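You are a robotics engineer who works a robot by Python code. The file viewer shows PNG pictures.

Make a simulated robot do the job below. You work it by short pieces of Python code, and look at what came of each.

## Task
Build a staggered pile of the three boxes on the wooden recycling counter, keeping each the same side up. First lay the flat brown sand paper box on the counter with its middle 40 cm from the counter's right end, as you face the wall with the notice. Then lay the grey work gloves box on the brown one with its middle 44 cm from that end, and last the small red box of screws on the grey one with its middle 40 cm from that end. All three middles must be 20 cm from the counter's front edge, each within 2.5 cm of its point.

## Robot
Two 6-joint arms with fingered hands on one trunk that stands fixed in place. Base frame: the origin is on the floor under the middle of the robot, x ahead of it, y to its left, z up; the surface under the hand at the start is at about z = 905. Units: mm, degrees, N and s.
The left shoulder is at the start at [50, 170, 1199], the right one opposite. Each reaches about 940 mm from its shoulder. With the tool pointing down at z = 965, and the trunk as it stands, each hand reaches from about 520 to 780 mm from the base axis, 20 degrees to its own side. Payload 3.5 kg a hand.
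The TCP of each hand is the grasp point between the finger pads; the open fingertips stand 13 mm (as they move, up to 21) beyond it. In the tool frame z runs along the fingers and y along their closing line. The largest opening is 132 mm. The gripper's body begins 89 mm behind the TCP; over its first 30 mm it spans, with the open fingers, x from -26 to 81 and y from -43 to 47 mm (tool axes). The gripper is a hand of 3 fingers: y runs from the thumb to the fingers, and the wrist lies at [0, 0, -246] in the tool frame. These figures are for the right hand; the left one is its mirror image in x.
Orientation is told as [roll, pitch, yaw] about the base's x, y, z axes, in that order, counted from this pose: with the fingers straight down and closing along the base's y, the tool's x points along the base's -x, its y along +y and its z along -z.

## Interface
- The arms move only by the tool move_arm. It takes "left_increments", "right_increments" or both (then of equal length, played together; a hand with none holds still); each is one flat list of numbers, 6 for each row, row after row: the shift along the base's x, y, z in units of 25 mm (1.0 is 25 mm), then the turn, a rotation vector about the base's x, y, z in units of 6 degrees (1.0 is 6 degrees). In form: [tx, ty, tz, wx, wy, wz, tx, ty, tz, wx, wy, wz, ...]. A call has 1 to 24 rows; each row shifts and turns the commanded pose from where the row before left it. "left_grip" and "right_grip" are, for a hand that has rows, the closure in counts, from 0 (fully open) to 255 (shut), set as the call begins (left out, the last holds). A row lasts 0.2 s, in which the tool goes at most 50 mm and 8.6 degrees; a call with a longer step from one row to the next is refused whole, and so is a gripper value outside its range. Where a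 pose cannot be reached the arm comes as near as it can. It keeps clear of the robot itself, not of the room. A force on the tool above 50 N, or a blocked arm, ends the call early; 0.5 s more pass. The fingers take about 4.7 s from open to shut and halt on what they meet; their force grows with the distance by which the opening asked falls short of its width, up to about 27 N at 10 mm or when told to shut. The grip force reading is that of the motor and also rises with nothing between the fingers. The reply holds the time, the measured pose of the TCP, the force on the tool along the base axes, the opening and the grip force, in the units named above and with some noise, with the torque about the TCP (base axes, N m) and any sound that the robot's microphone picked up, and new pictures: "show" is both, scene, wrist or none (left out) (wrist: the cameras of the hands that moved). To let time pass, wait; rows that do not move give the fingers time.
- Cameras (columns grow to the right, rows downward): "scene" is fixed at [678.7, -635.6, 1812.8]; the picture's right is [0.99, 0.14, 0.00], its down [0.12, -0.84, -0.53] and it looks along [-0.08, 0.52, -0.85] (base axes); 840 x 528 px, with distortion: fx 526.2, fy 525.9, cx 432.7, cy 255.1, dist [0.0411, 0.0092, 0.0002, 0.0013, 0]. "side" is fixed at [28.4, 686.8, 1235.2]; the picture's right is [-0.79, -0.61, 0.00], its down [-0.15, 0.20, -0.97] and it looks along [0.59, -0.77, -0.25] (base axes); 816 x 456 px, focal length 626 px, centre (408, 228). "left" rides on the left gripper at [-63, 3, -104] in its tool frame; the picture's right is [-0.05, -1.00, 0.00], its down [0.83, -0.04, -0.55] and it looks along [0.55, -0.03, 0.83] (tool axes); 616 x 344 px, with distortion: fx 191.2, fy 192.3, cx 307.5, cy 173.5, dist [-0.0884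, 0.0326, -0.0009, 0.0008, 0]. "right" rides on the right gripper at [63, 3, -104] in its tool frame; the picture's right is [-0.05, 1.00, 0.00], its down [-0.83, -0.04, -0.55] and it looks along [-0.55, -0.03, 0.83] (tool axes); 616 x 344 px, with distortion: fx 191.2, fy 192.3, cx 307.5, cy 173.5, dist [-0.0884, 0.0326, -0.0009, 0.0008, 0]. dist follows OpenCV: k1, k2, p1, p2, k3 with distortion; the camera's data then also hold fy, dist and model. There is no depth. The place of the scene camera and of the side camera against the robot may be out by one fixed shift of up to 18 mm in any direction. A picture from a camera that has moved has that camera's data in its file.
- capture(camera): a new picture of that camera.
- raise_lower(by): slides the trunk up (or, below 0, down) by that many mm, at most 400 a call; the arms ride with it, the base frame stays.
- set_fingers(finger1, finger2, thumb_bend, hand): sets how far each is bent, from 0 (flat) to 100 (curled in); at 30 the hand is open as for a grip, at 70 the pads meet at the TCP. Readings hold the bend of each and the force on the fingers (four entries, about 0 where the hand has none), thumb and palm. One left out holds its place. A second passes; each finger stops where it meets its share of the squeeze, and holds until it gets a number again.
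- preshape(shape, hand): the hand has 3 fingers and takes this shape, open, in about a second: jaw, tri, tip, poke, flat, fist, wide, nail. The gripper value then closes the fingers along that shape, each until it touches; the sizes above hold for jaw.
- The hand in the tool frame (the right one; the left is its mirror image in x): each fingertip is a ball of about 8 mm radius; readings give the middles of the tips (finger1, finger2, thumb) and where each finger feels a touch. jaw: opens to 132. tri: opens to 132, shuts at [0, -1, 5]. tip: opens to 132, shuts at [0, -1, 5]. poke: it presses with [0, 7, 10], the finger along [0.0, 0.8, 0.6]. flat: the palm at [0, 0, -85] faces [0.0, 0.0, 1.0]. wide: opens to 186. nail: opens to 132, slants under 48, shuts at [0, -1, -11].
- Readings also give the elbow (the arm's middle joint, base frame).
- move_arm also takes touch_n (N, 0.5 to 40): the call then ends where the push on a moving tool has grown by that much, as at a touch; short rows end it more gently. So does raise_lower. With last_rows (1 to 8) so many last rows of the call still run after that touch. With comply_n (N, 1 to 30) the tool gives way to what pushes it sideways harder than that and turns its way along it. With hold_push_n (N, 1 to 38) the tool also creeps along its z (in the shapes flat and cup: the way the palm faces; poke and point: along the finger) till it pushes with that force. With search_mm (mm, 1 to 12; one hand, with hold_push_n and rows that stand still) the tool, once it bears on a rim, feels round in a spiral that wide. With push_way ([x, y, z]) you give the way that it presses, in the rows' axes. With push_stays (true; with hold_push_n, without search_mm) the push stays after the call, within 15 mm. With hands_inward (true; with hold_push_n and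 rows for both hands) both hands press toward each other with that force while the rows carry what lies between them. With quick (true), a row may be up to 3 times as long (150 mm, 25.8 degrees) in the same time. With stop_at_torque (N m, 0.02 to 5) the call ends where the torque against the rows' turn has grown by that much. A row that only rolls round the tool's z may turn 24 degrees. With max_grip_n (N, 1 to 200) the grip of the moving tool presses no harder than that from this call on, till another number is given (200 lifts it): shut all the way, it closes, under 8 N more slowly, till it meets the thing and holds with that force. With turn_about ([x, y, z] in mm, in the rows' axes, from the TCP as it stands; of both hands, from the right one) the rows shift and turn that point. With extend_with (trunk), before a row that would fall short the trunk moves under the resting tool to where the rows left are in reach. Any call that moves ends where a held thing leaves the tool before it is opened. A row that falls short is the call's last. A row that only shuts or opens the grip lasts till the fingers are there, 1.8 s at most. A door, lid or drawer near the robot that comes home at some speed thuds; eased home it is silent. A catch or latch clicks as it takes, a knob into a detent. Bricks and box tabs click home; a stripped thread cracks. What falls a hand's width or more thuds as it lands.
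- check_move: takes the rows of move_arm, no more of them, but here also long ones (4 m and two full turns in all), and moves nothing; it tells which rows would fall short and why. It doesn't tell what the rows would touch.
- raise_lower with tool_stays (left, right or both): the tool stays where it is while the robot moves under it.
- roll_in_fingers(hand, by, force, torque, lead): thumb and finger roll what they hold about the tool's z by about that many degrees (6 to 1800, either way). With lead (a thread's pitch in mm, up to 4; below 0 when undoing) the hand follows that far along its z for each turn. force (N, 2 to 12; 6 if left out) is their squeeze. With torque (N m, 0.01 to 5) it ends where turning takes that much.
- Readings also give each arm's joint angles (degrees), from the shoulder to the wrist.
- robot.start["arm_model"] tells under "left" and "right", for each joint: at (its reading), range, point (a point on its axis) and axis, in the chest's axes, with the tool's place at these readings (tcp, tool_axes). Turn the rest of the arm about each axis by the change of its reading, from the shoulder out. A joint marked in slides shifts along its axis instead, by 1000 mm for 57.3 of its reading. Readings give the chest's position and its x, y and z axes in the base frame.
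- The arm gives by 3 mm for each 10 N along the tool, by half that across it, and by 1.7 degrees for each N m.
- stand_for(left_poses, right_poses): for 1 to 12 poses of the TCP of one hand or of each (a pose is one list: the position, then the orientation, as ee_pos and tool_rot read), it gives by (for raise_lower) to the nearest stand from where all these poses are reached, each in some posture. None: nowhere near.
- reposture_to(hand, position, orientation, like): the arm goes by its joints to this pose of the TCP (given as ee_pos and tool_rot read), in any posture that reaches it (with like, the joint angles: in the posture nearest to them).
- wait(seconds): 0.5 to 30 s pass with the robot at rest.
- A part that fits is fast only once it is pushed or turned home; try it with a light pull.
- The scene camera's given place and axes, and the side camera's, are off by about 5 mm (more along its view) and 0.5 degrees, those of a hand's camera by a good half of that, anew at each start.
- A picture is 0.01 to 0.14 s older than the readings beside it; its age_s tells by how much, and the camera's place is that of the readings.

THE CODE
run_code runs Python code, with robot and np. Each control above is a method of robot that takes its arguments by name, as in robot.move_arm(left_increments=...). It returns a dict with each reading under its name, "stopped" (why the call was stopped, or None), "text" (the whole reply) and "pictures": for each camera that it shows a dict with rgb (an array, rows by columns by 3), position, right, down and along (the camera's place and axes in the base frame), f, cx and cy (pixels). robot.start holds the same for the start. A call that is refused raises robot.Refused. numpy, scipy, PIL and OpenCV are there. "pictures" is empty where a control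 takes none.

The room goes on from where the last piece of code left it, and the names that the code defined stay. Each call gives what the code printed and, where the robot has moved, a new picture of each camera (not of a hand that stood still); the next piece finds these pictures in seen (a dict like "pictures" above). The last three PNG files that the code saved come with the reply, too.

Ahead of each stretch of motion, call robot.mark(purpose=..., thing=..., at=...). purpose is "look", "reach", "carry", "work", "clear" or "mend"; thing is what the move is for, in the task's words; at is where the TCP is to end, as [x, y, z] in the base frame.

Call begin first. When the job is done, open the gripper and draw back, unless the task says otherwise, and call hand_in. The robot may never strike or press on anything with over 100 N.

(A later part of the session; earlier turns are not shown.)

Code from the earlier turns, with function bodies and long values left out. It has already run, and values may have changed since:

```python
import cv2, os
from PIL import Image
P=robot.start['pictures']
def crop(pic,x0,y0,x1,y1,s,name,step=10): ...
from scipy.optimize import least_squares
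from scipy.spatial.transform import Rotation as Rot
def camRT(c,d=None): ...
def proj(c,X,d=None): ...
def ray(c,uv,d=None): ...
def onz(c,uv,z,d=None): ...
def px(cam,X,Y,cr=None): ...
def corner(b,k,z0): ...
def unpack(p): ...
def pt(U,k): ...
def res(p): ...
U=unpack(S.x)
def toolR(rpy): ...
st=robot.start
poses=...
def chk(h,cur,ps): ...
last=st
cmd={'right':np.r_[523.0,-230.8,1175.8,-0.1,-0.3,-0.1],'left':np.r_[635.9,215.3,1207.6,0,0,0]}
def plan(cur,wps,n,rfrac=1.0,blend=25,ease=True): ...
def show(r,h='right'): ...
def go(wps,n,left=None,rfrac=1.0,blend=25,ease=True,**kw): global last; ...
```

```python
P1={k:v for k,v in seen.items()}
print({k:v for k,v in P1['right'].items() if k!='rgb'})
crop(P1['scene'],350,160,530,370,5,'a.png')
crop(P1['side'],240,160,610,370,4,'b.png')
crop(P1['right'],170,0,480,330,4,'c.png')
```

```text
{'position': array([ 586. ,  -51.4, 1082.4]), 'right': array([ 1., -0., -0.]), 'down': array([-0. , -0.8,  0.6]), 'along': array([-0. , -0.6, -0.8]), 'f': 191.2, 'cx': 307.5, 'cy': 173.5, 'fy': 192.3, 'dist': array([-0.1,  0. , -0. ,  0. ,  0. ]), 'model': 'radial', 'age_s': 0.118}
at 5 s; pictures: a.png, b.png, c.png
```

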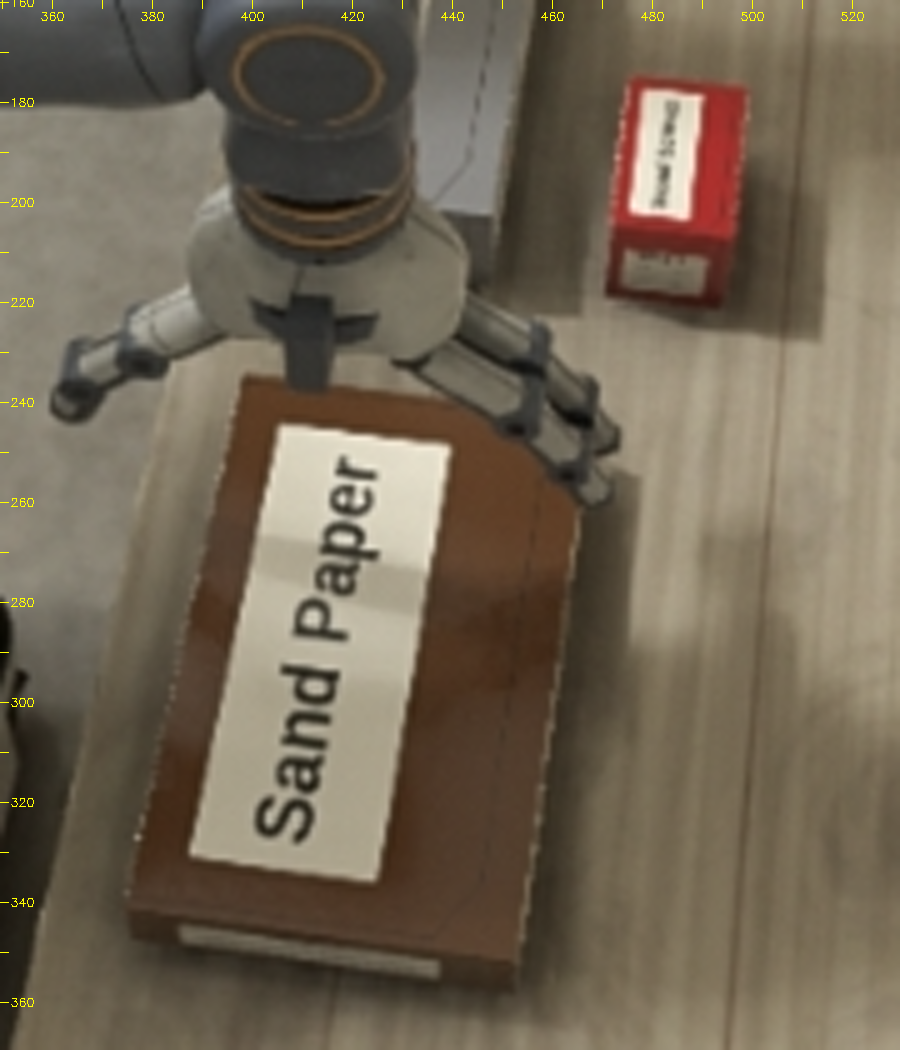

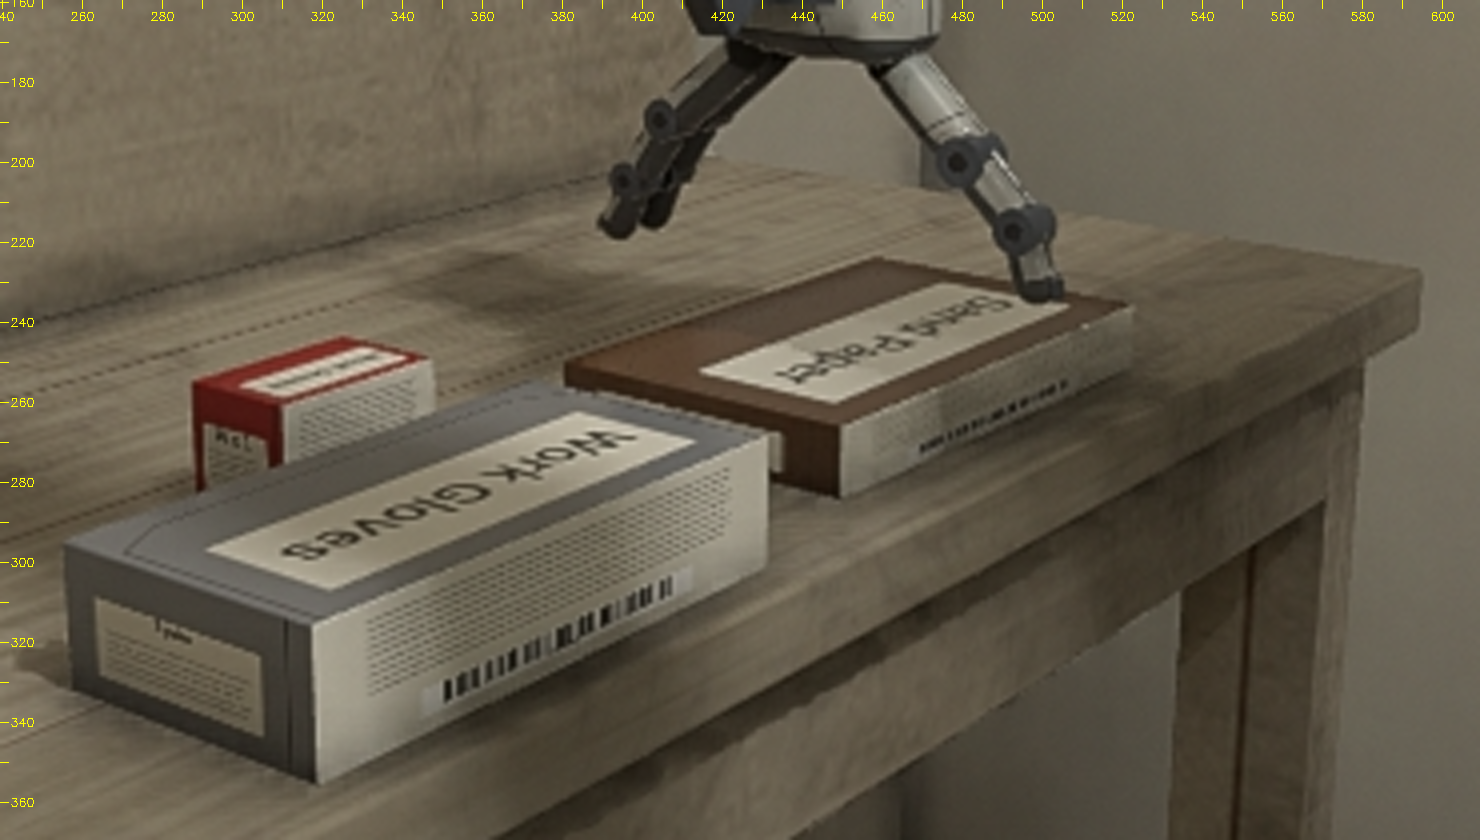

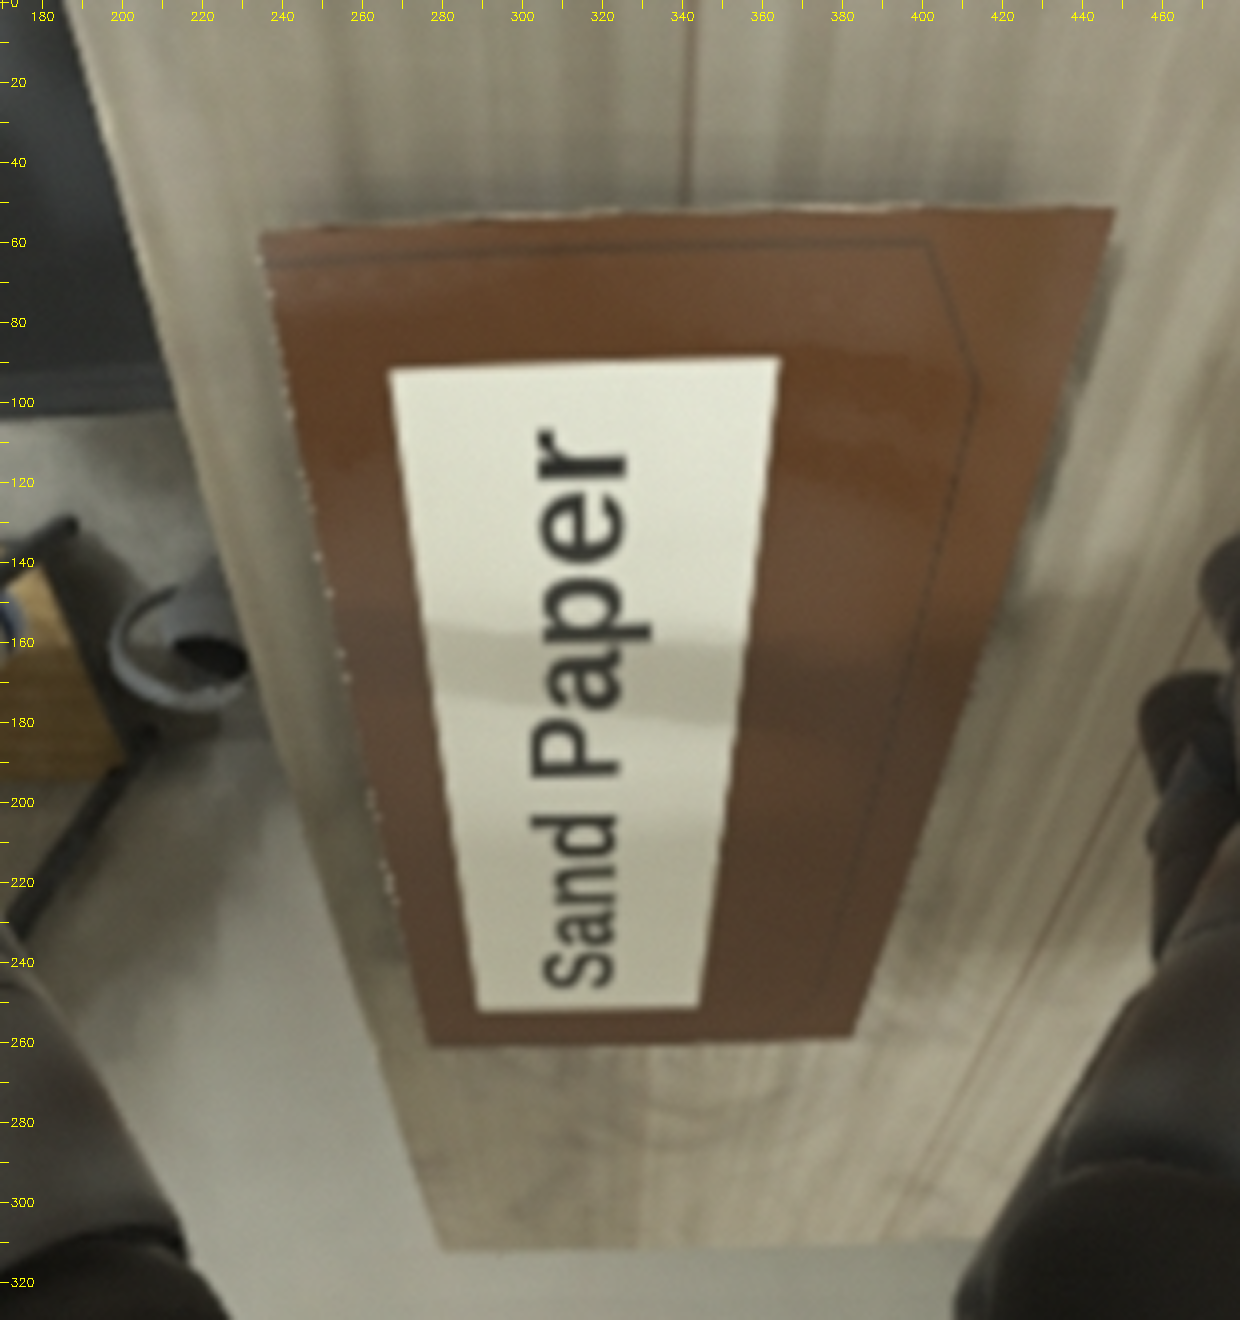

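```python
D=U['D']; Z0=U['c'][2]
def fitbox(Pp,ob,b0,z0,freez=True):
    def f(p):
        b=np.r_[p[:3],b0[3:]]; r=[]
        for cam,k,uv in ob: r+=list(proj(Pp[cam],corner(b,k,p[3]),D.get(cam) if cam in('scene','side') else None)[0]-uv)
        r.append((p[3]-z0)/(50 if freez else 0.01))
        return r
    s=least_squares(f,np.r_[b0[:3],z0]); return s.x,np.abs(s.fun).max()
def mk(cam,cr,d): return [(cam,k,px(cam,*v,cr)) for k,v in d.items()]
o1=mk('scene',(350,160,5),{'FLt':(243,374),'FRt':(126,904),'BRt':(522,953),'FRb':(131,938),'BRb':(517,990)})
o2=mk('side',(240,160,4),{'BLt':(564,362),'FLt':(839,426),'FRt':(1133,305),'BRt':(878,257),'FLb':(840,498)})
o3=mk('right',(170,0,4),{'FLt':(258,234),'BLt':(1117,208),'BRt':(853,1037),'FRt':(429,1048)})
for o in(o1+o2,o3,o1+o2+o3): print(fitbox(P1,o,U['b'],Z0))
for uv in[(441,1250),(68,0),(220,560),(980,1238)]: print(onz(P1['right'],px('right',*uv,(170,0,4)),906))
T=np.array(last['right_ee_pos'])+np.array(last['right_fingertips'])@toolR(last['right_tool_rot']).T
for c in('side','scene'): print(c,proj(P1[c],T,D[c]))
print(proj(P1['right'],T))
print([px('side',*v,(240,160,4)) for v in[(619,222),(654,212),(1036,286)]])
print(last['text'])
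```

```text
(array([ 603.3, -173.2,   -0.6,  908.2]), np.float64(1.0984402517093486))
(array([ 606.1, -168.4,   -0.6,  912.9]), np.float64(0.37672337294145564))
(array([ 605. , -169.6,   -0.7,  910.6]), np.float64(4.473731688677617))
[ 499.1 -552.6  906. ]
[500.  -16.2 906. ]
[ 498.6 -124.6  906. ]
[ 813.3 -557.4  906. ]
side [[393.7 215.6]
 [402.4 213.1]
 [498.3 230.6]]
scene [[470.2 247. ]
 [468.8 257.6]
 [365.5 240.4]]
[[473.2 148.2]
 [457.4 181.1]
 [155.5 180.7]]
[(394.25, 215.0), (403.0, 212.5), (498.5, 231.0)]
time_s: 5.0
left_ee_pos: [636.2, 215.3, 1207.1]
left_tool_rot: [-0.1, 0.0, 0.1]
left_ft_force: [-0.1, 0.6, 0.2]
left_ft_torque: [0.02, 0.02, -0.01]
left_width: 132.0
left_grasp_force: 0.1
left_shape: jaw
left_bend: [30.0, 30.0, 30.0]
left_finger forces: [0.1, 0.0, 0.1, 0.0, 0.0, 0.1]
left_fingertips: [[-12.4, 74.7, 4.9], [12.4, 73.0, 5.1], [-0.1, -74.9, 4.2]]
left_joint angles: [4.3, 113.5, 0.0, 12.6, 0.0, -113.6, 85.7]
left_elbow: [539.9, 207.4, 1413.5]
right_ee_pos: [583.7, -114.4, 978.0]
right_tool_rot: [-0.2, 0.0, -89.6]
right_ft_force: [0.8, -0.3, -0.4]
right_ft_torque: [-0.03, -0.04, -0.04]
right_width: 176.9
right_grasp_force: 0.0
right_shape: wide
right_bend: [9.0, 9.0, 0.0]
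right_finger forces: [0.0, 0.0, 0.0, 0.0, 0.0, 0.0]
right_fingertips: [[11.8, 96.1, -9.0], [-11.5, 95.7, -9.1], [-0.2, -97.3, -10.6]]
right_joint angles: [-5.9, 92.8, 0.0, 6.7, 0.0, -92.8, 5.5]
right_elbow: [482.3, -124.3, 1220.4]
right joints allow a turn about the tool's z of: [160.0, -170.0]
trunk travel left (down, up): [-684.0, 26.0]
chest position: [1.7, -0.0, 1198.0]
chest axes: [[1.0, 0.0, -0.001], [0.0, 1.0, -0.0001], [0.001, 0.0001, 1.0]]
at 5 s; pictures: none, as the robot has not moved
```

```python
robot.mark(purpose='reach',thing='brown sand paper box',at=[604.5,-171,923])
r=go([[604.5,-171,965],[604.5,-171,923,0,0,-90.6]],8,blend=25,right_grip=25)
```

```text
t 7.0 stopped None
  ee_pos [603.0, -169.6, 924.3]
  tool_rot [0.2, 0.0, -90.6]
  ft_force [0.4, -0.1, 0.2]
  ft_torque [0.01, 0.01, 0.01]
  width 165.4
  grasp_force 0.0
  finger forces [0.0, 0.0, 0.0, 0.0, 0.0, 0.0]
  fingertips [[11.9, 91.5, -6.3], [-12.2, 92.7, -6.4], [-0.2, -93.9, -7.3]]
  right joints allow a turn about the tool's z of [170.0, -170.0]
at 7 s; pictures: scene, right, side
```

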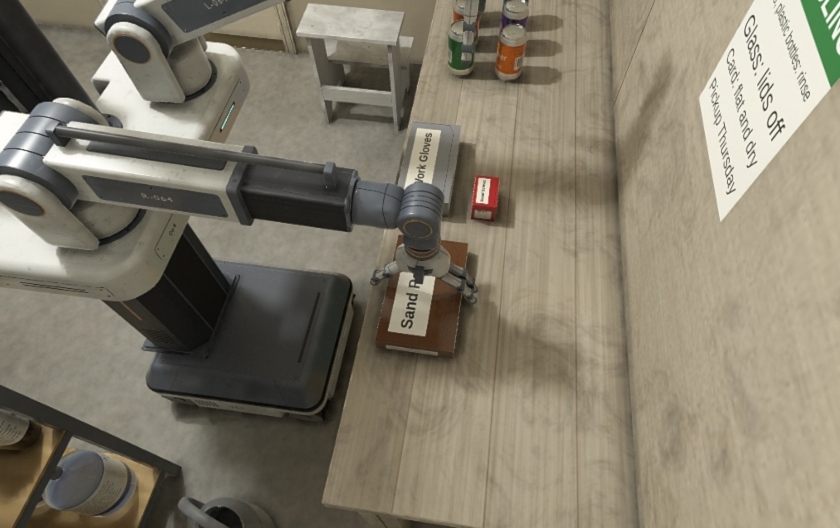

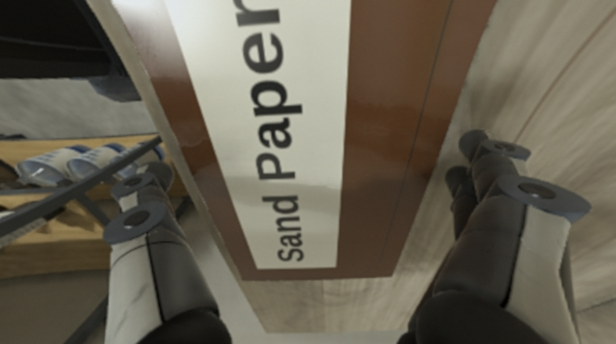

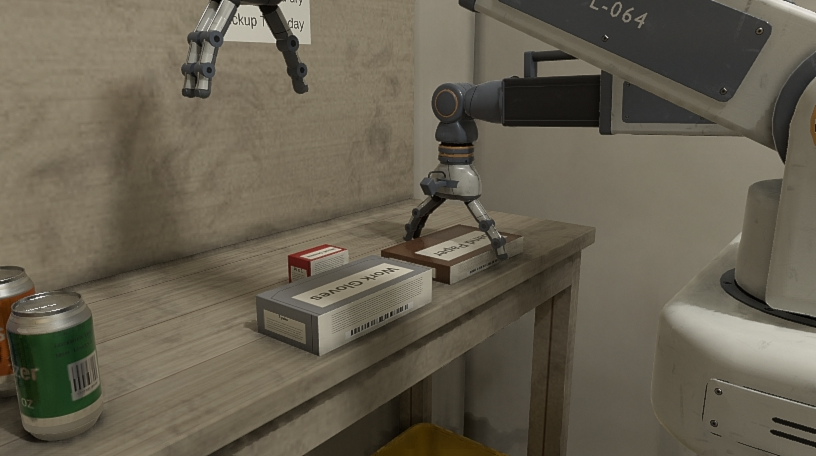

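```python
r=go([[604.5,-171,922,0,0,-90.6]],7,right_grip=255,max_grip_n=22)
print(r['text'])
```

```text
t 9.9 stopped None
  ee_pos [604.8, -170.0, 926.2]
  tool_rot [0.2, 0.0, -90.6]
  ft_force [0.9, -0.1, 3.8]
  ft_torque [0.01, -0.04, -0.03]
  width 128.2
  grasp_force 21.7
  finger forces [12.2, 12.0, 0.0, 0.1, 23.1, 0.1]
  fingertips [[11.8, 75.6, 2.6], [-12.3, 76.1, 2.9], [0.6, -75.2, 3.1]]
  right_touch [[12.4, 69.1, -8.5], [-12.1, 70.0, -8.8], [-0.3, -68.8, -9.2]]
  right joints allow a turn about the tool's z of [170.0, -170.0]
time_s: 9.9
left_ee_pos: [636.2, 215.3, 1207.1]
left_tool_rot: [-0.1, 0.0, 0.1]
left_ft_force: [-0.7, -0.1, 0.9]
left_ft_torque: [0.0, -0.02, 0.02]
left_width: 132.0
left_grasp_force: 0.0
left_shape: jaw
left_bend: [30.0, 30.0, 30.0]
left_finger forces: [0.0, 0.0, 0.1, 0.0, 0.1, 0.0]
left_fingertips: [[-12.4, 74.7, 4.9], [12.4, 73.0, 5.1], [-0.1, -74.9, 4.2]]
left_joint angles: [4.3, 113.5, 0.0, 12.6, 0.0, -113.6, 85.7]
left_elbow: [539.9, 207.4, 1413.5]
right_ee_pos: [604.8, -170.0, 926.2]
right_tool_rot: [0.2, 0.0, -90.6]
right_ft_force: [0.9, -0.1, 3.8]
right_ft_torque: [0.01, -0.04, -0.03]
right_width: 128.2
right_grasp_force: 21.7
right_shape: wide
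right_bend: [28.0, 28.0, 31.0]
right_finger forces: [12.2, 12.0, 0.0, 0.1, 23.1, 0.1]
right_fingertips: [[11.8, 75.6, 2.6], [-12.3, 76.1, 2.9], [0.6, -75.2, 3.1]]
right_touch: [[12.4, 69.1, -8.5], [-12.1, 70.0, -8.8], [-0.3, -68.8, -9.2]]
right_joint angles: [0.1, 87.4, 0.0, 7.6, 0.1, -87.1, 0.5]
right_elbow: [502.5, -169.7, 1176.7]
right joints allow a turn about the tool's z of: [170.0, -170.0]
trunk travel left (down, up): [-684.0, 26.0]
chest position: [1.8, -0.1, 1198.0]
chest axes: [[1.0, 0.0, -0.0011], [0.0, 1.0, -0.0001], [0.0011, 0.0001, 1.0]]
at 10 s; pictures: scene, right, side
```

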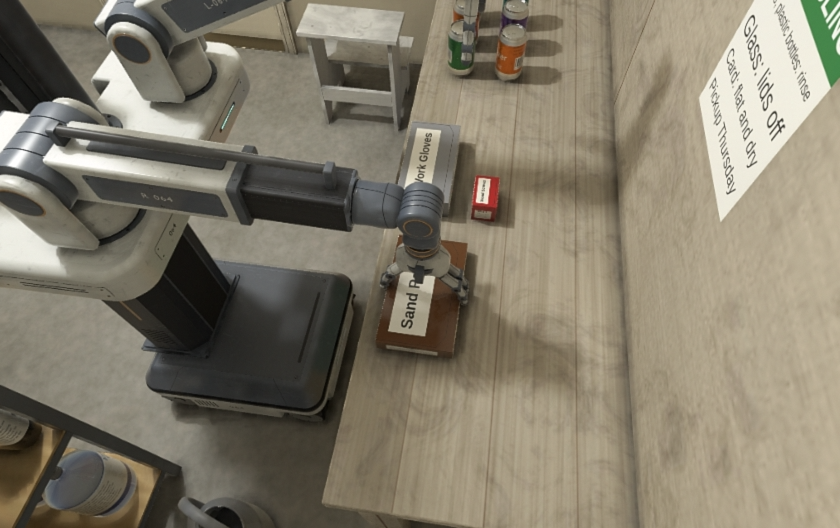

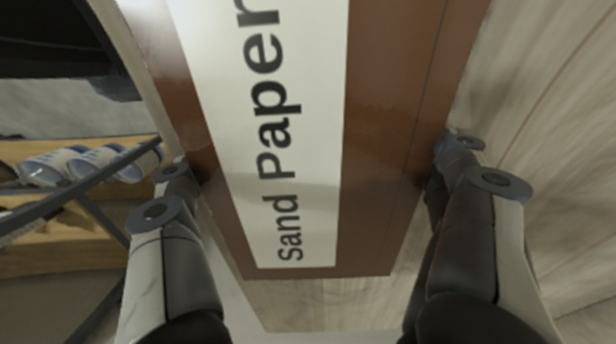

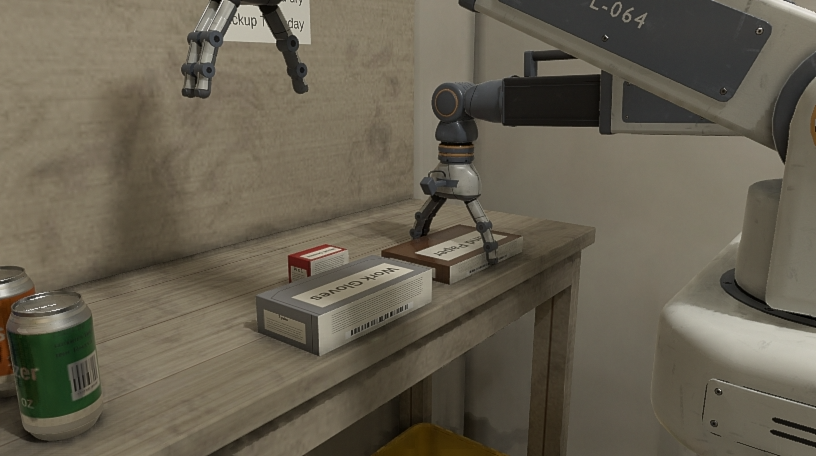

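```python
TX,TY=698.5,-147.0
robot.mark(purpose='carry',thing='brown sand paper box',at=[TX,TY,925])
r=go([[604.5,-171,955],[TX,TY,955],[TX,TY,936,0,0,-90]],13,blend=22)
```

```text
t 13.0 stopped None
  ee_pos [698.8, -145.8, 938.6]
  tool_rot [0.0, 0.1, -90.1]
  ft_force [0.5, -0.6, -2.1]
  ft_torque [0.04, -0.02, 0.0]
  width 128.1
  grasp_force 22.1
  finger forces [11.8, 11.9, 0.1, 0.0, 23.6, 0.0]
  fingertips [[11.8, 75.6, 2.6], [-12.3, 76.1, 2.9], [0.6, -75.2, 3.1]]
  right_touch [[12.2, 69.1, -8.2], [-12.0, 69.1, -7.5], [0.8, -69.2, -9.3]]
  right joints allow a turn about the tool's z of [170.0, -170.0]
at 13 s; pictures: scene, right, side
```

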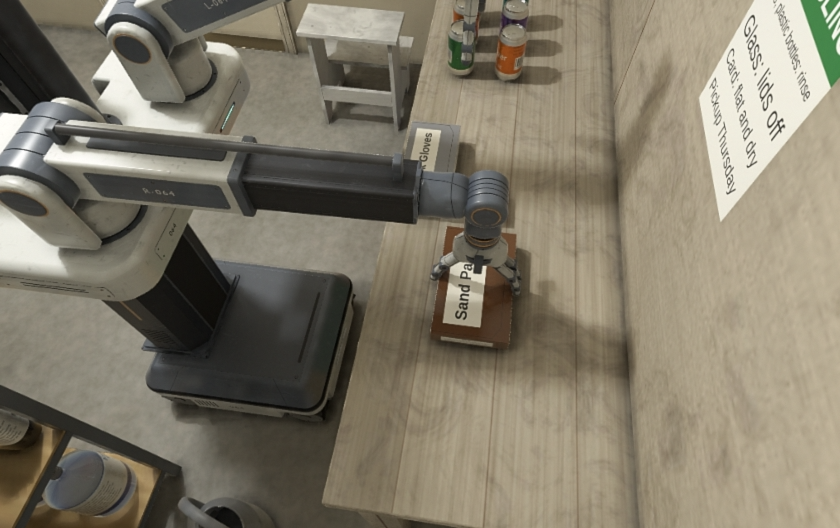

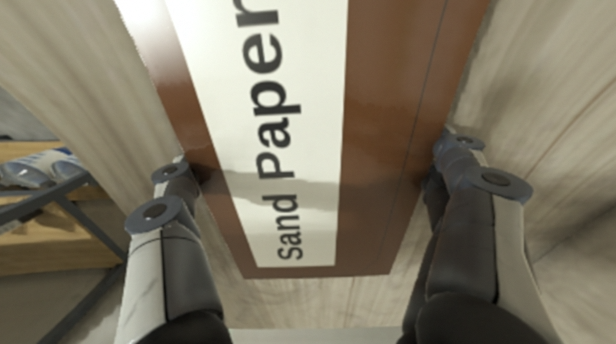

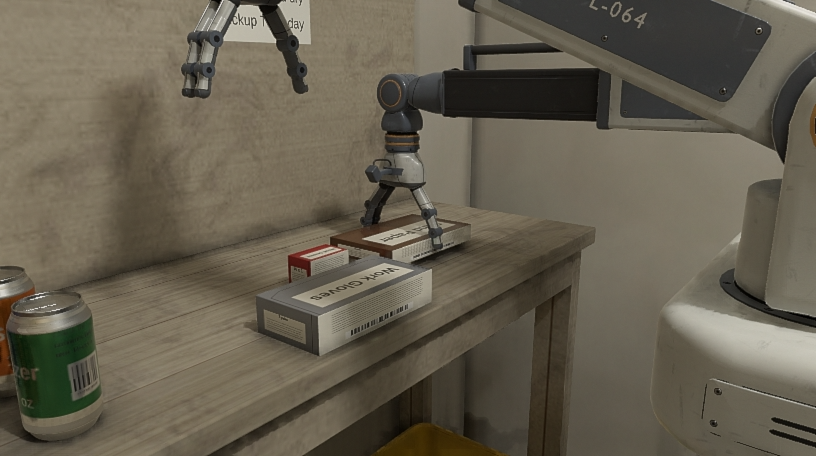

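```python
r=go([[TX,TY,920,0,0,-90]],6,ease=False,touch_n=4)
```

```text
t 14.8 stopped stopped in row 6 (right hand): the force on the tool changed by as much as was asked; the commanded pose now lies on the row's line, as far along as the tool got
  ee_pos [698.2, -145.7, 926.3]
  tool_rot [0.1, 0.1, -90.1]
  ft_force [0.3, 0.1, 0.2]
  ft_torque [0.03, -0.03, 0.01]
  width 128.2
  grasp_force 21.9
  finger forces [11.4, 11.4, 0.1, 0.0, 23.0, 0.1]
  fingertips [[11.8, 75.6, 2.6], [-12.3, 76.1, 2.9], [-0.2, -76.6, 2.6]]
  right_touch [[11.6, 69.4, -7.5], [-12.1, 68.4, -9.2], [-0.2, -69.0, -8.9]]
  right joints allow a turn about the tool's z of [170.0, -170.0]
  stopped in row 6 (right hand) the force on the tool changed by as much as was asked; the commanded pose now lies on the row's line, as far along as the tool got
at 15 s; pictures: scene, right, side
```

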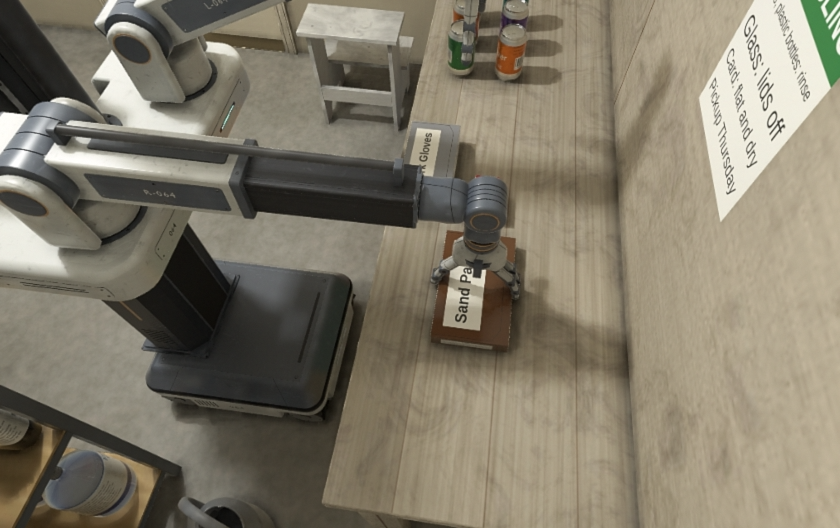

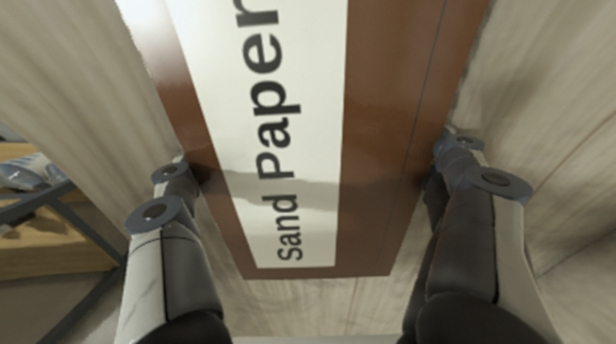

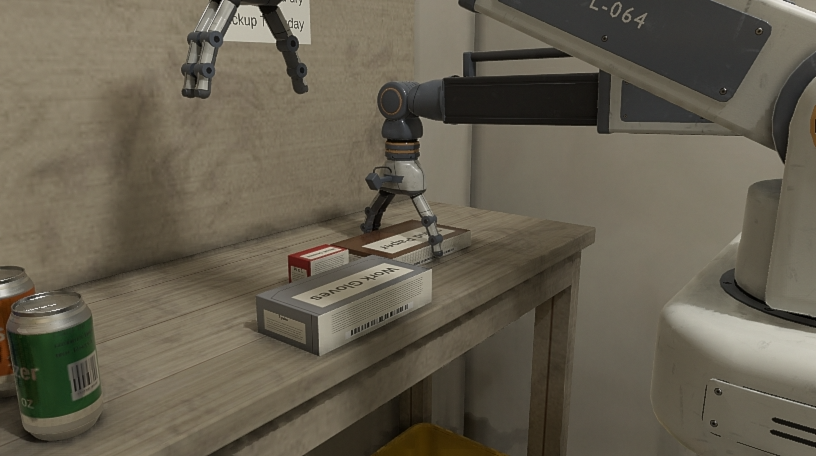

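```python
cmd['right']=np.r_[TX,TY,924.0,0,0,-90]
robot.mark(purpose='clear',thing='brown sand paper box',at=[TX,TY,926])
r=robot.move_arm(right_increments=[0]*6,right_grip=35); show(r)
if r['right_width']>148:
    robot.mark(purpose='reach',thing='grey work gloves box',at=[571,126,941])
    r=go([[TX,TY,1010],[571,126,1020],[571,126,988,0,0,-90]],18,left=[[604,368,1207.6,0,0,15]],blend=40)
```

```text
t 16.3 stopped None
  ee_pos [698.1, -145.8, 925.8]
  tool_rot [0.0, 0.1, -90.1]
  ft_force [0.3, 0.3, 0.4]
  ft_torque [0.03, 0.02, 0.01]
  width 160.5
  grasp_force 0.1
  finger forces [0.0, 0.1, 0.0, 0.1, 0.0, 0.0]
  fingertips [[11.4, 89.1, -3.5], [-12.1, 89.0, -4.1], [-0.1, -90.2, -4.1]]
  left_mean force [0.07, 0.14, -0.16]
  right_mean force [-0.25, 0.21, 0.03]
  right joints allow a turn about the tool's z of [170.0, -170.0]
t 21.0 stopped None
  ee_pos [570.9, 127.7, 990.1]
  tool_rot [0.0, 0.1, -90.1]
  ft_force [-0.1, -0.1, -0.7]
  ft_torque [-0.02, 0.0, -0.04]
  width 160.5
  grasp_force 0.1
  finger forces [0.1, 0.0, 0.1, 0.1, 0.0, 0.1]
  fingertips [[12.1, 88.6, -4.1], [-12.3, 88.0, -4.0], [-0.1, -90.2, -4.1]]
  left joints allow a turn about the tool's z of [250.0, -80.0]
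  right joints allow a turn about the tool's z of [140.0, -200.0]
at 21 s; pictures: scene, right, left, side
```

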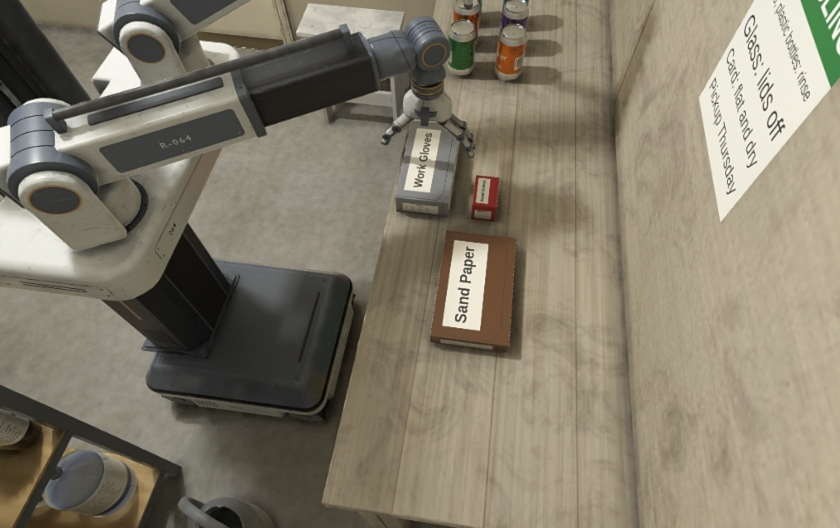

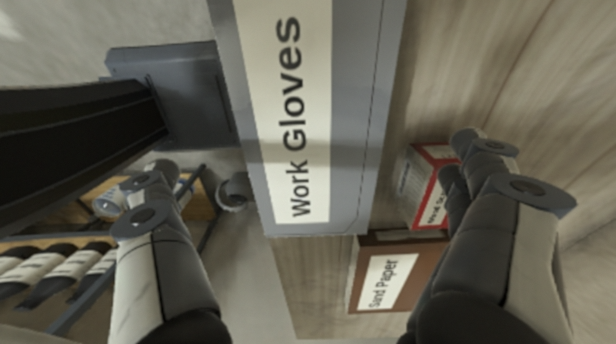

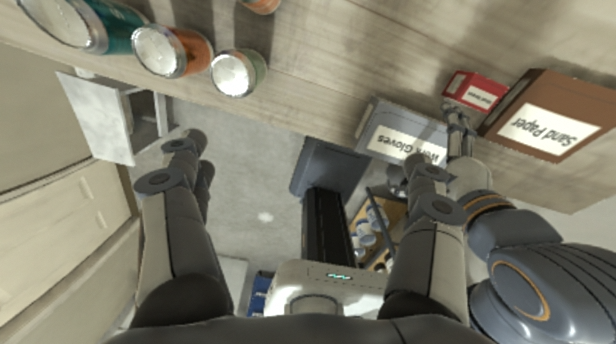

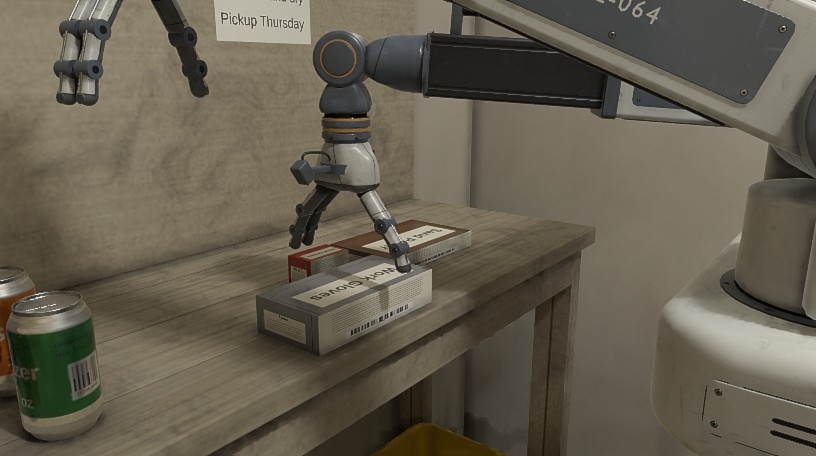

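```python
def overlay(pic,cam,boxes,x0,y0,x1,y1,s,name):
    im=np.ascontiguousarray(cv2.resize(pic['rgb'][y0:y1,x0:x1],None,fx=s,fy=s,interpolation=cv2.INTER_CUBIC))
    for b,z in boxes:
        cs=[corner(b,k,z) for k in('FLt','BLt','BRt','FRt','FLt')]
        X=np.vstack([np.linspace(cs[i],cs[i+1],15) for i in range(4)])
        uv=(proj(pic,X,D[cam] if cam in('scene','side') else None)-[x0,y0]+0.5)*s
        cv2.polylines(im,[uv.astype(np.int32)],False,(0,255,0),1)
    Image.fromarray(im).save(name)
bb=np.r_[698.3,-146,0,U['b'][3:]]
B=[(bb,Z0),(U['g'],Z0),(U['r'],Z0)]
overlay(seen['scene'],'scene',B,370,110,540,360,5,'a.png')
overlay(seen['right'],'right',B,180,0,500,344,3,'b.png')
```

```text
at 21 s; pictures: a.png, b.png
```

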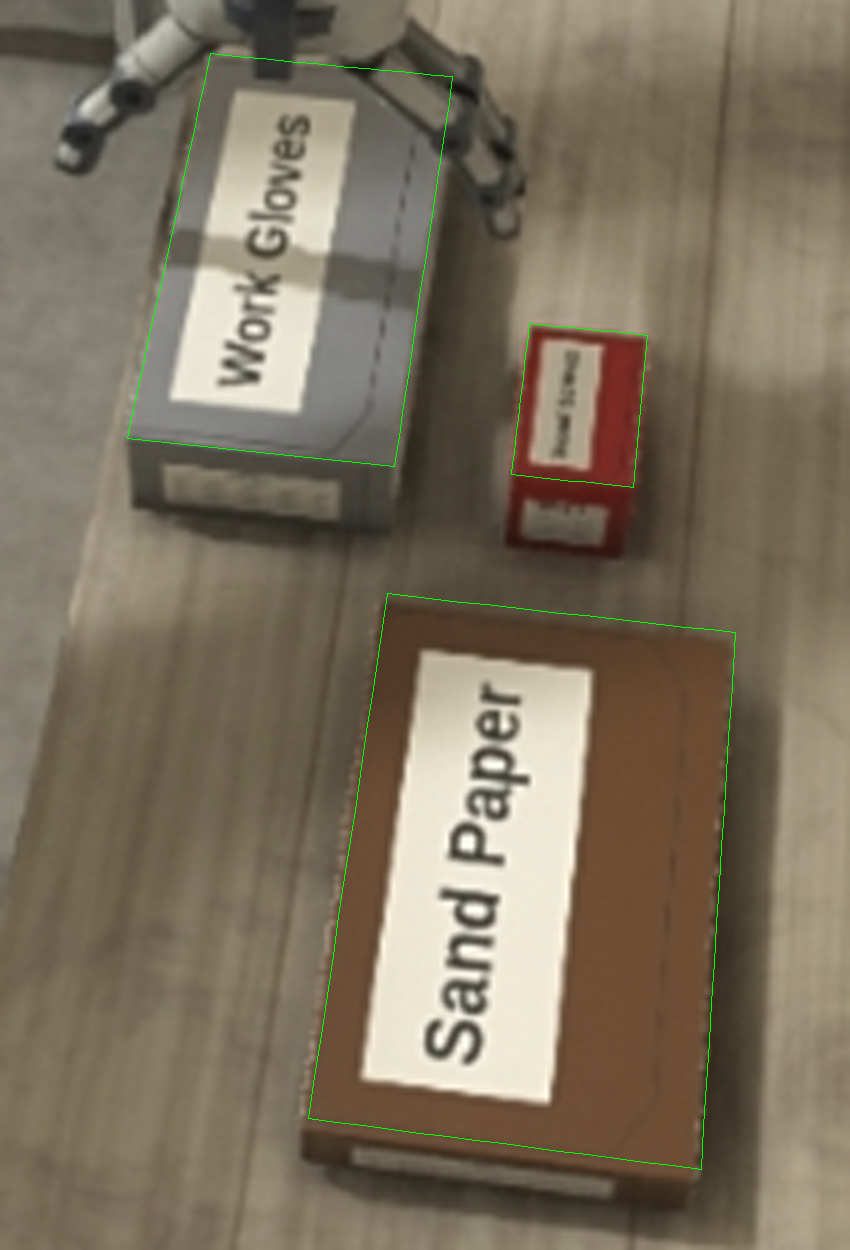

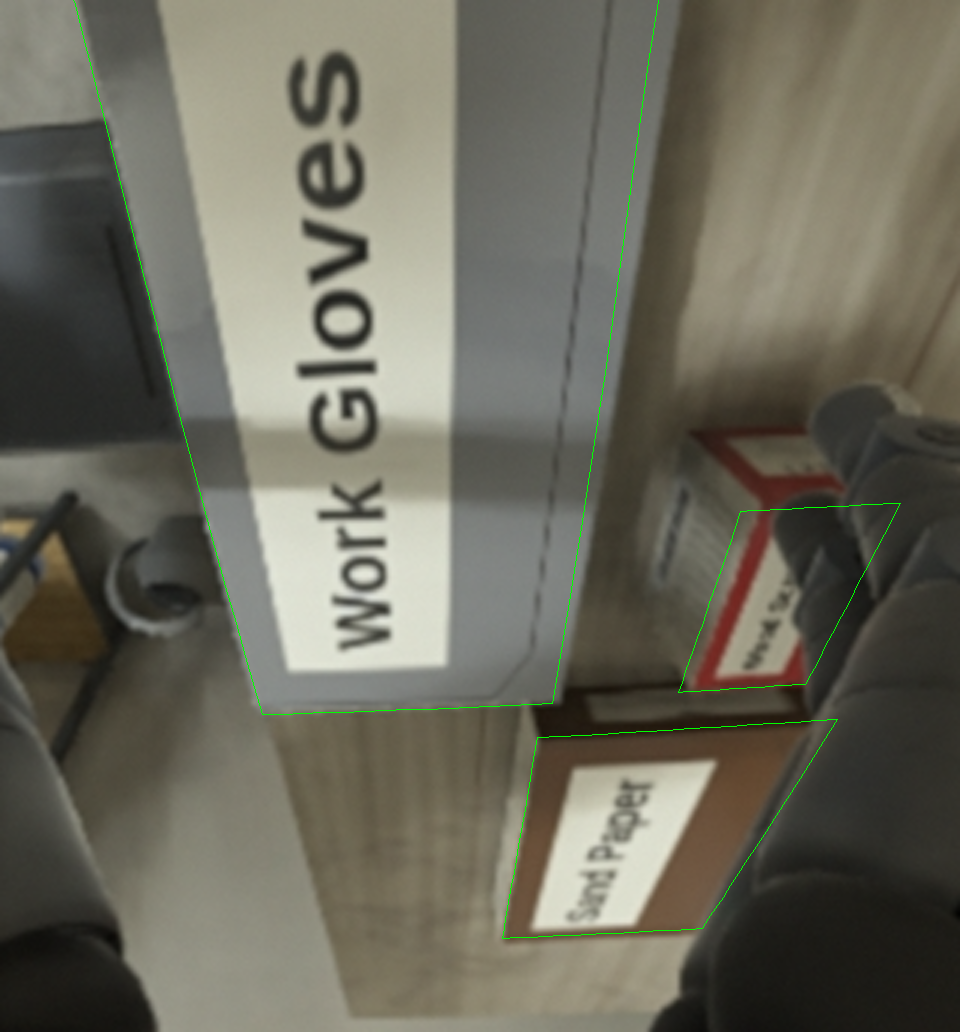

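```python
r=go([[571.5,124.5,939,0,0,-89.8]],7,right_grip=70)
if not r['stopped']:
    r=robot.move_arm(right_increments=[0]*6,right_grip=255,max_grip_n=20); last=r; show(r)
```

```text
t 22.6 stopped None
  ee_pos [571.3, 127.0, 941.8]
  tool_rot [0.0, 0.1, -89.6]
  ft_force [-0.2, -0.1, -0.9]
  ft_torque [-0.05, 0.04, -0.02]
  width 135.0
  grasp_force 0.1
  finger forces [0.1, 0.0, 0.0, 0.1, 0.0, 0.0]
  fingertips [[12.6, 75.3, 4.6], [-11.6, 75.5, 4.0], [-0.3, -76.8, 3.8]]
  right joints allow a turn about the tool's z of [140.0, -200.0]
t 24.5 stopped None
  ee_pos [571.1, 127.1, 942.2]
  tool_rot [0.0, 0.1, -89.6]
  ft_force [-0.1, 0.4, -0.4]
  ft_torque [-0.02, -0.01, 0.02]
  width 105.2
  grasp_force 19.9
  finger forces [9.8, 9.7, 0.0, 0.0, 19.8, 0.0]
  fingertips [[11.8, 59.1, 5.8], [-12.2, 58.7, 6.3], [-0.3, -60.8, 4.9]]
  left_mean force [-0.09, -0.16, 0.18]
  right_mean force [0.1, 0.12, -0.23]
  right_touch [[12.2, 54.4, 5.6], [-11.1, 53.6, 5.9], [0.1, -54.2, 5.0]]
  right joints allow a turn about the tool's z of [140.0, -200.0]
at 25 s; pictures: scene, right, side
```

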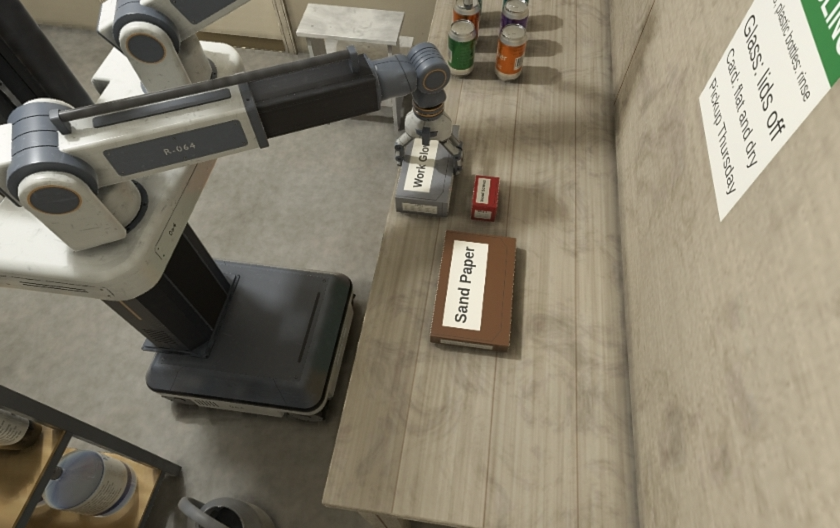

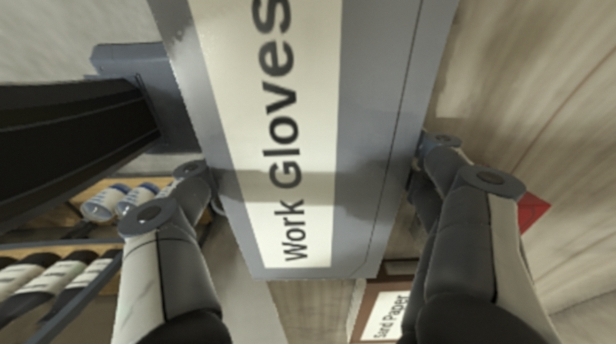

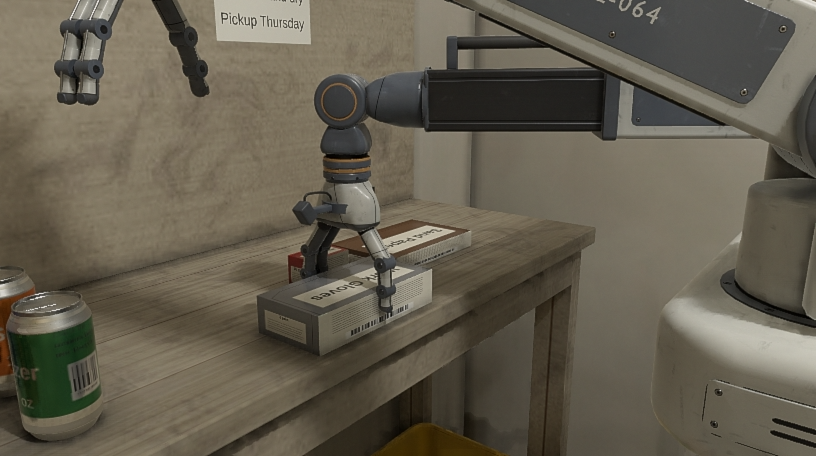

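```python
GY=-107.5
robot.mark(purpose='carry',thing='grey work gloves box',at=[699,GY,971])
r=go([[571.5,124.5,1025],[699,GY,1025],[699,GY,982,0,0,-90]],21,blend=30)
overlay(robot.capture(camera='scene')['pictures']['scene'],'scene',[(np.r_[698.3,-105.4,0,U['g'][3:]],Z0+r['right_ee_pos'][2]-942.2)],370,110,540,360,5,'a.png')
```

```text
t 29.1 stopped None
  ee_pos [698.4, -105.8, 983.6]
  tool_rot [0.1, 0.1, -90.1]
  ft_force [-0.3, -0.4, -2.1]
  ft_torque [0.0, -0.02, -0.01]
  width 104.2
  grasp_force 19.5
  finger forces [10.0, 10.0, 0.0, 0.1, 19.7, 0.0]
  fingertips [[11.1, 60.2, 7.0], [-12.2, 60.1, 6.5], [0.1, -59.5, 4.9]]
  right_touch [[12.4, 53.7, 6.2], [-10.4, 53.6, 4.7], [-0.4, -53.9, 4.4]]
  right joints allow a turn about the tool's z of [160.0, -170.0]
at 29 s; pictures: scene, right, side, a.png
```

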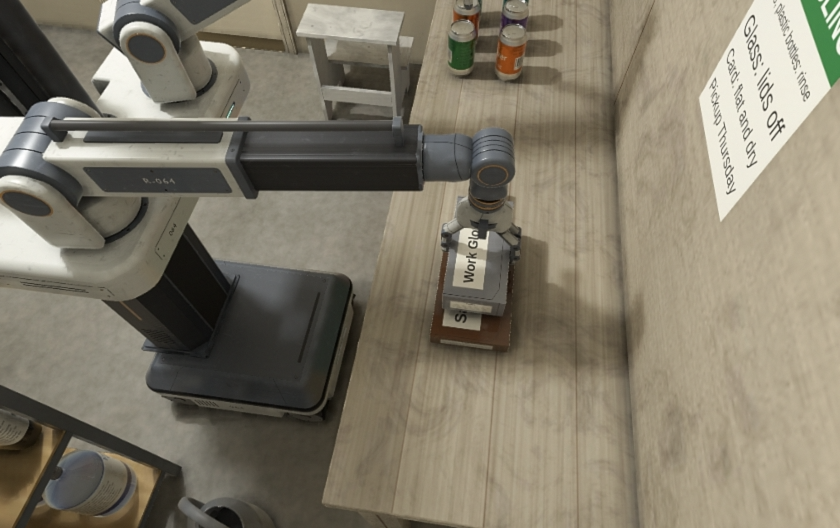

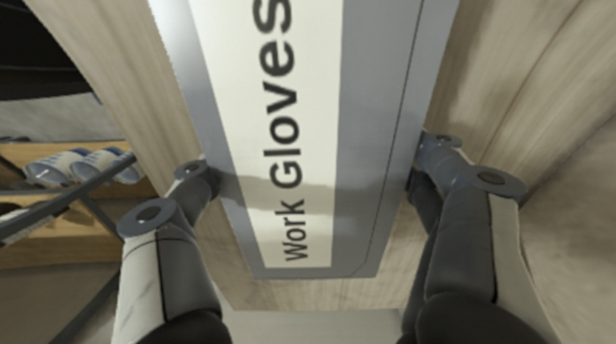

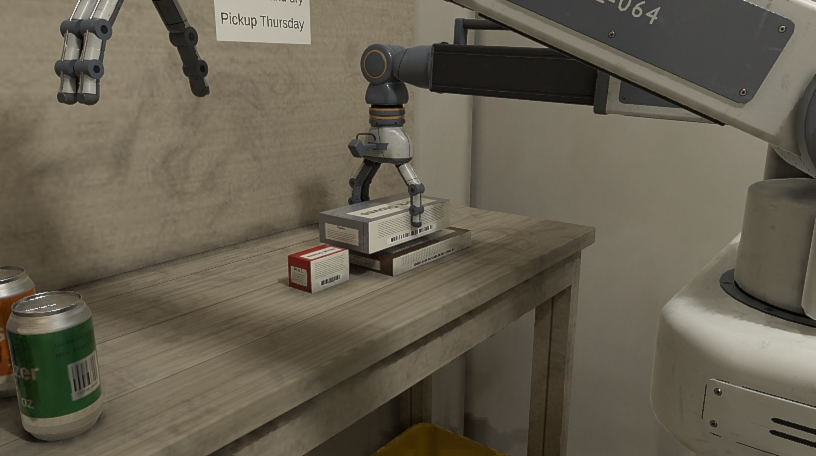

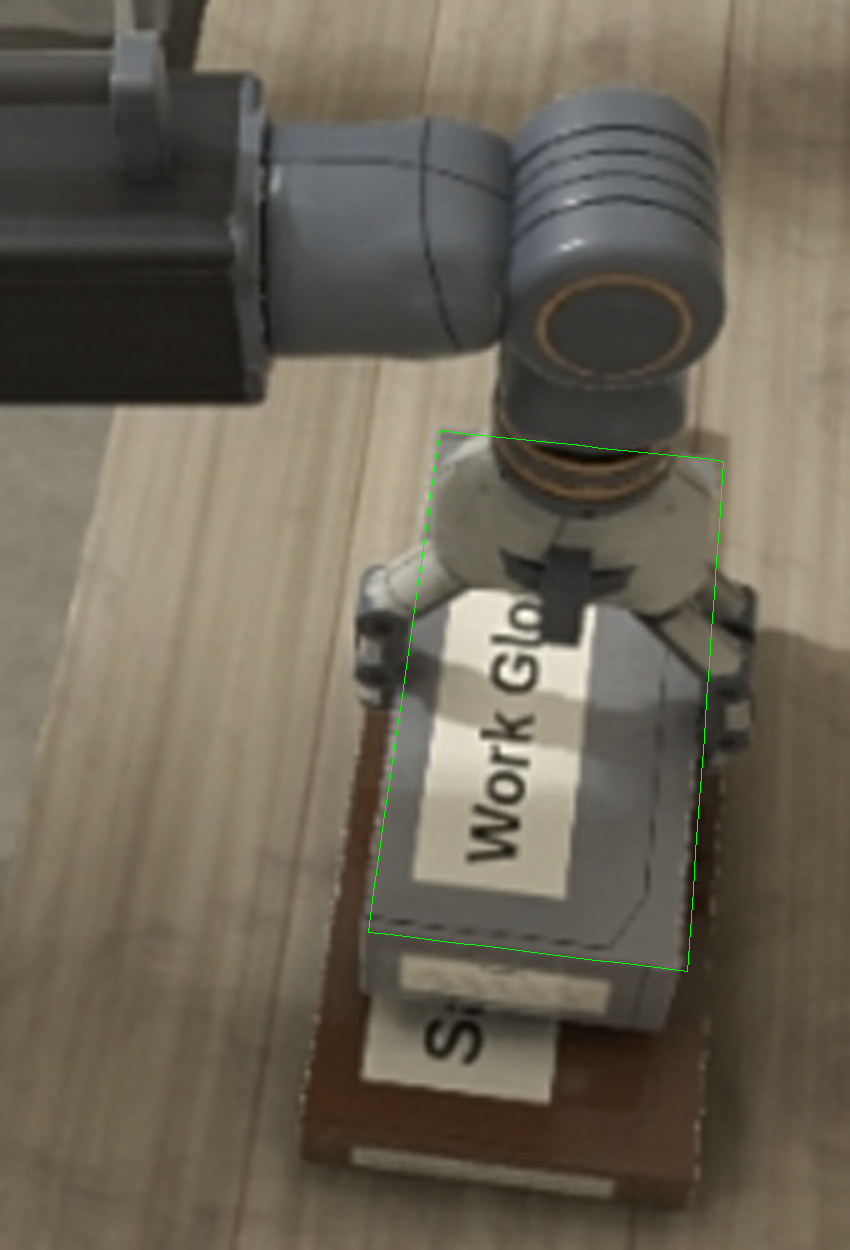

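```python
r=go([[699,GY,964,0,0,-90]],7,ease=False,touch_n=4)
```

```text
t 31.2 stopped stopped in row 7 (right hand): the force on the tool changed by as much as was asked; the commanded pose now lies on the row's line, as far along as the tool got
  ee_pos [699.0, -107.2, 971.2]
  tool_rot [0.2, 0.1, -90.1]
  ft_force [0.1, 0.1, -0.7]
  ft_torque [0.01, -0.09, -0.06]
  width 102.7
  grasp_force 19.9
  finger forces [9.5, 9.9, 0.0, 0.0, 19.2, 0.1]
  fingertips [[12.2, 58.5, 5.4], [-11.2, 58.8, 5.3], [0.1, -61.6, 3.3]]
  right_touch [[12.4, 54.5, 5.4], [-11.1, 54.6, 4.7], [0.8, -54.4, 3.0]]
  right joints allow a turn about the tool's z of [160.0, -170.0]
  stopped in row 7 (right hand) the force on the tool changed by as much as was asked; the commanded pose now lies on the row's line, as far along as the tool got
at 31 s; pictures: scene, right, side
```

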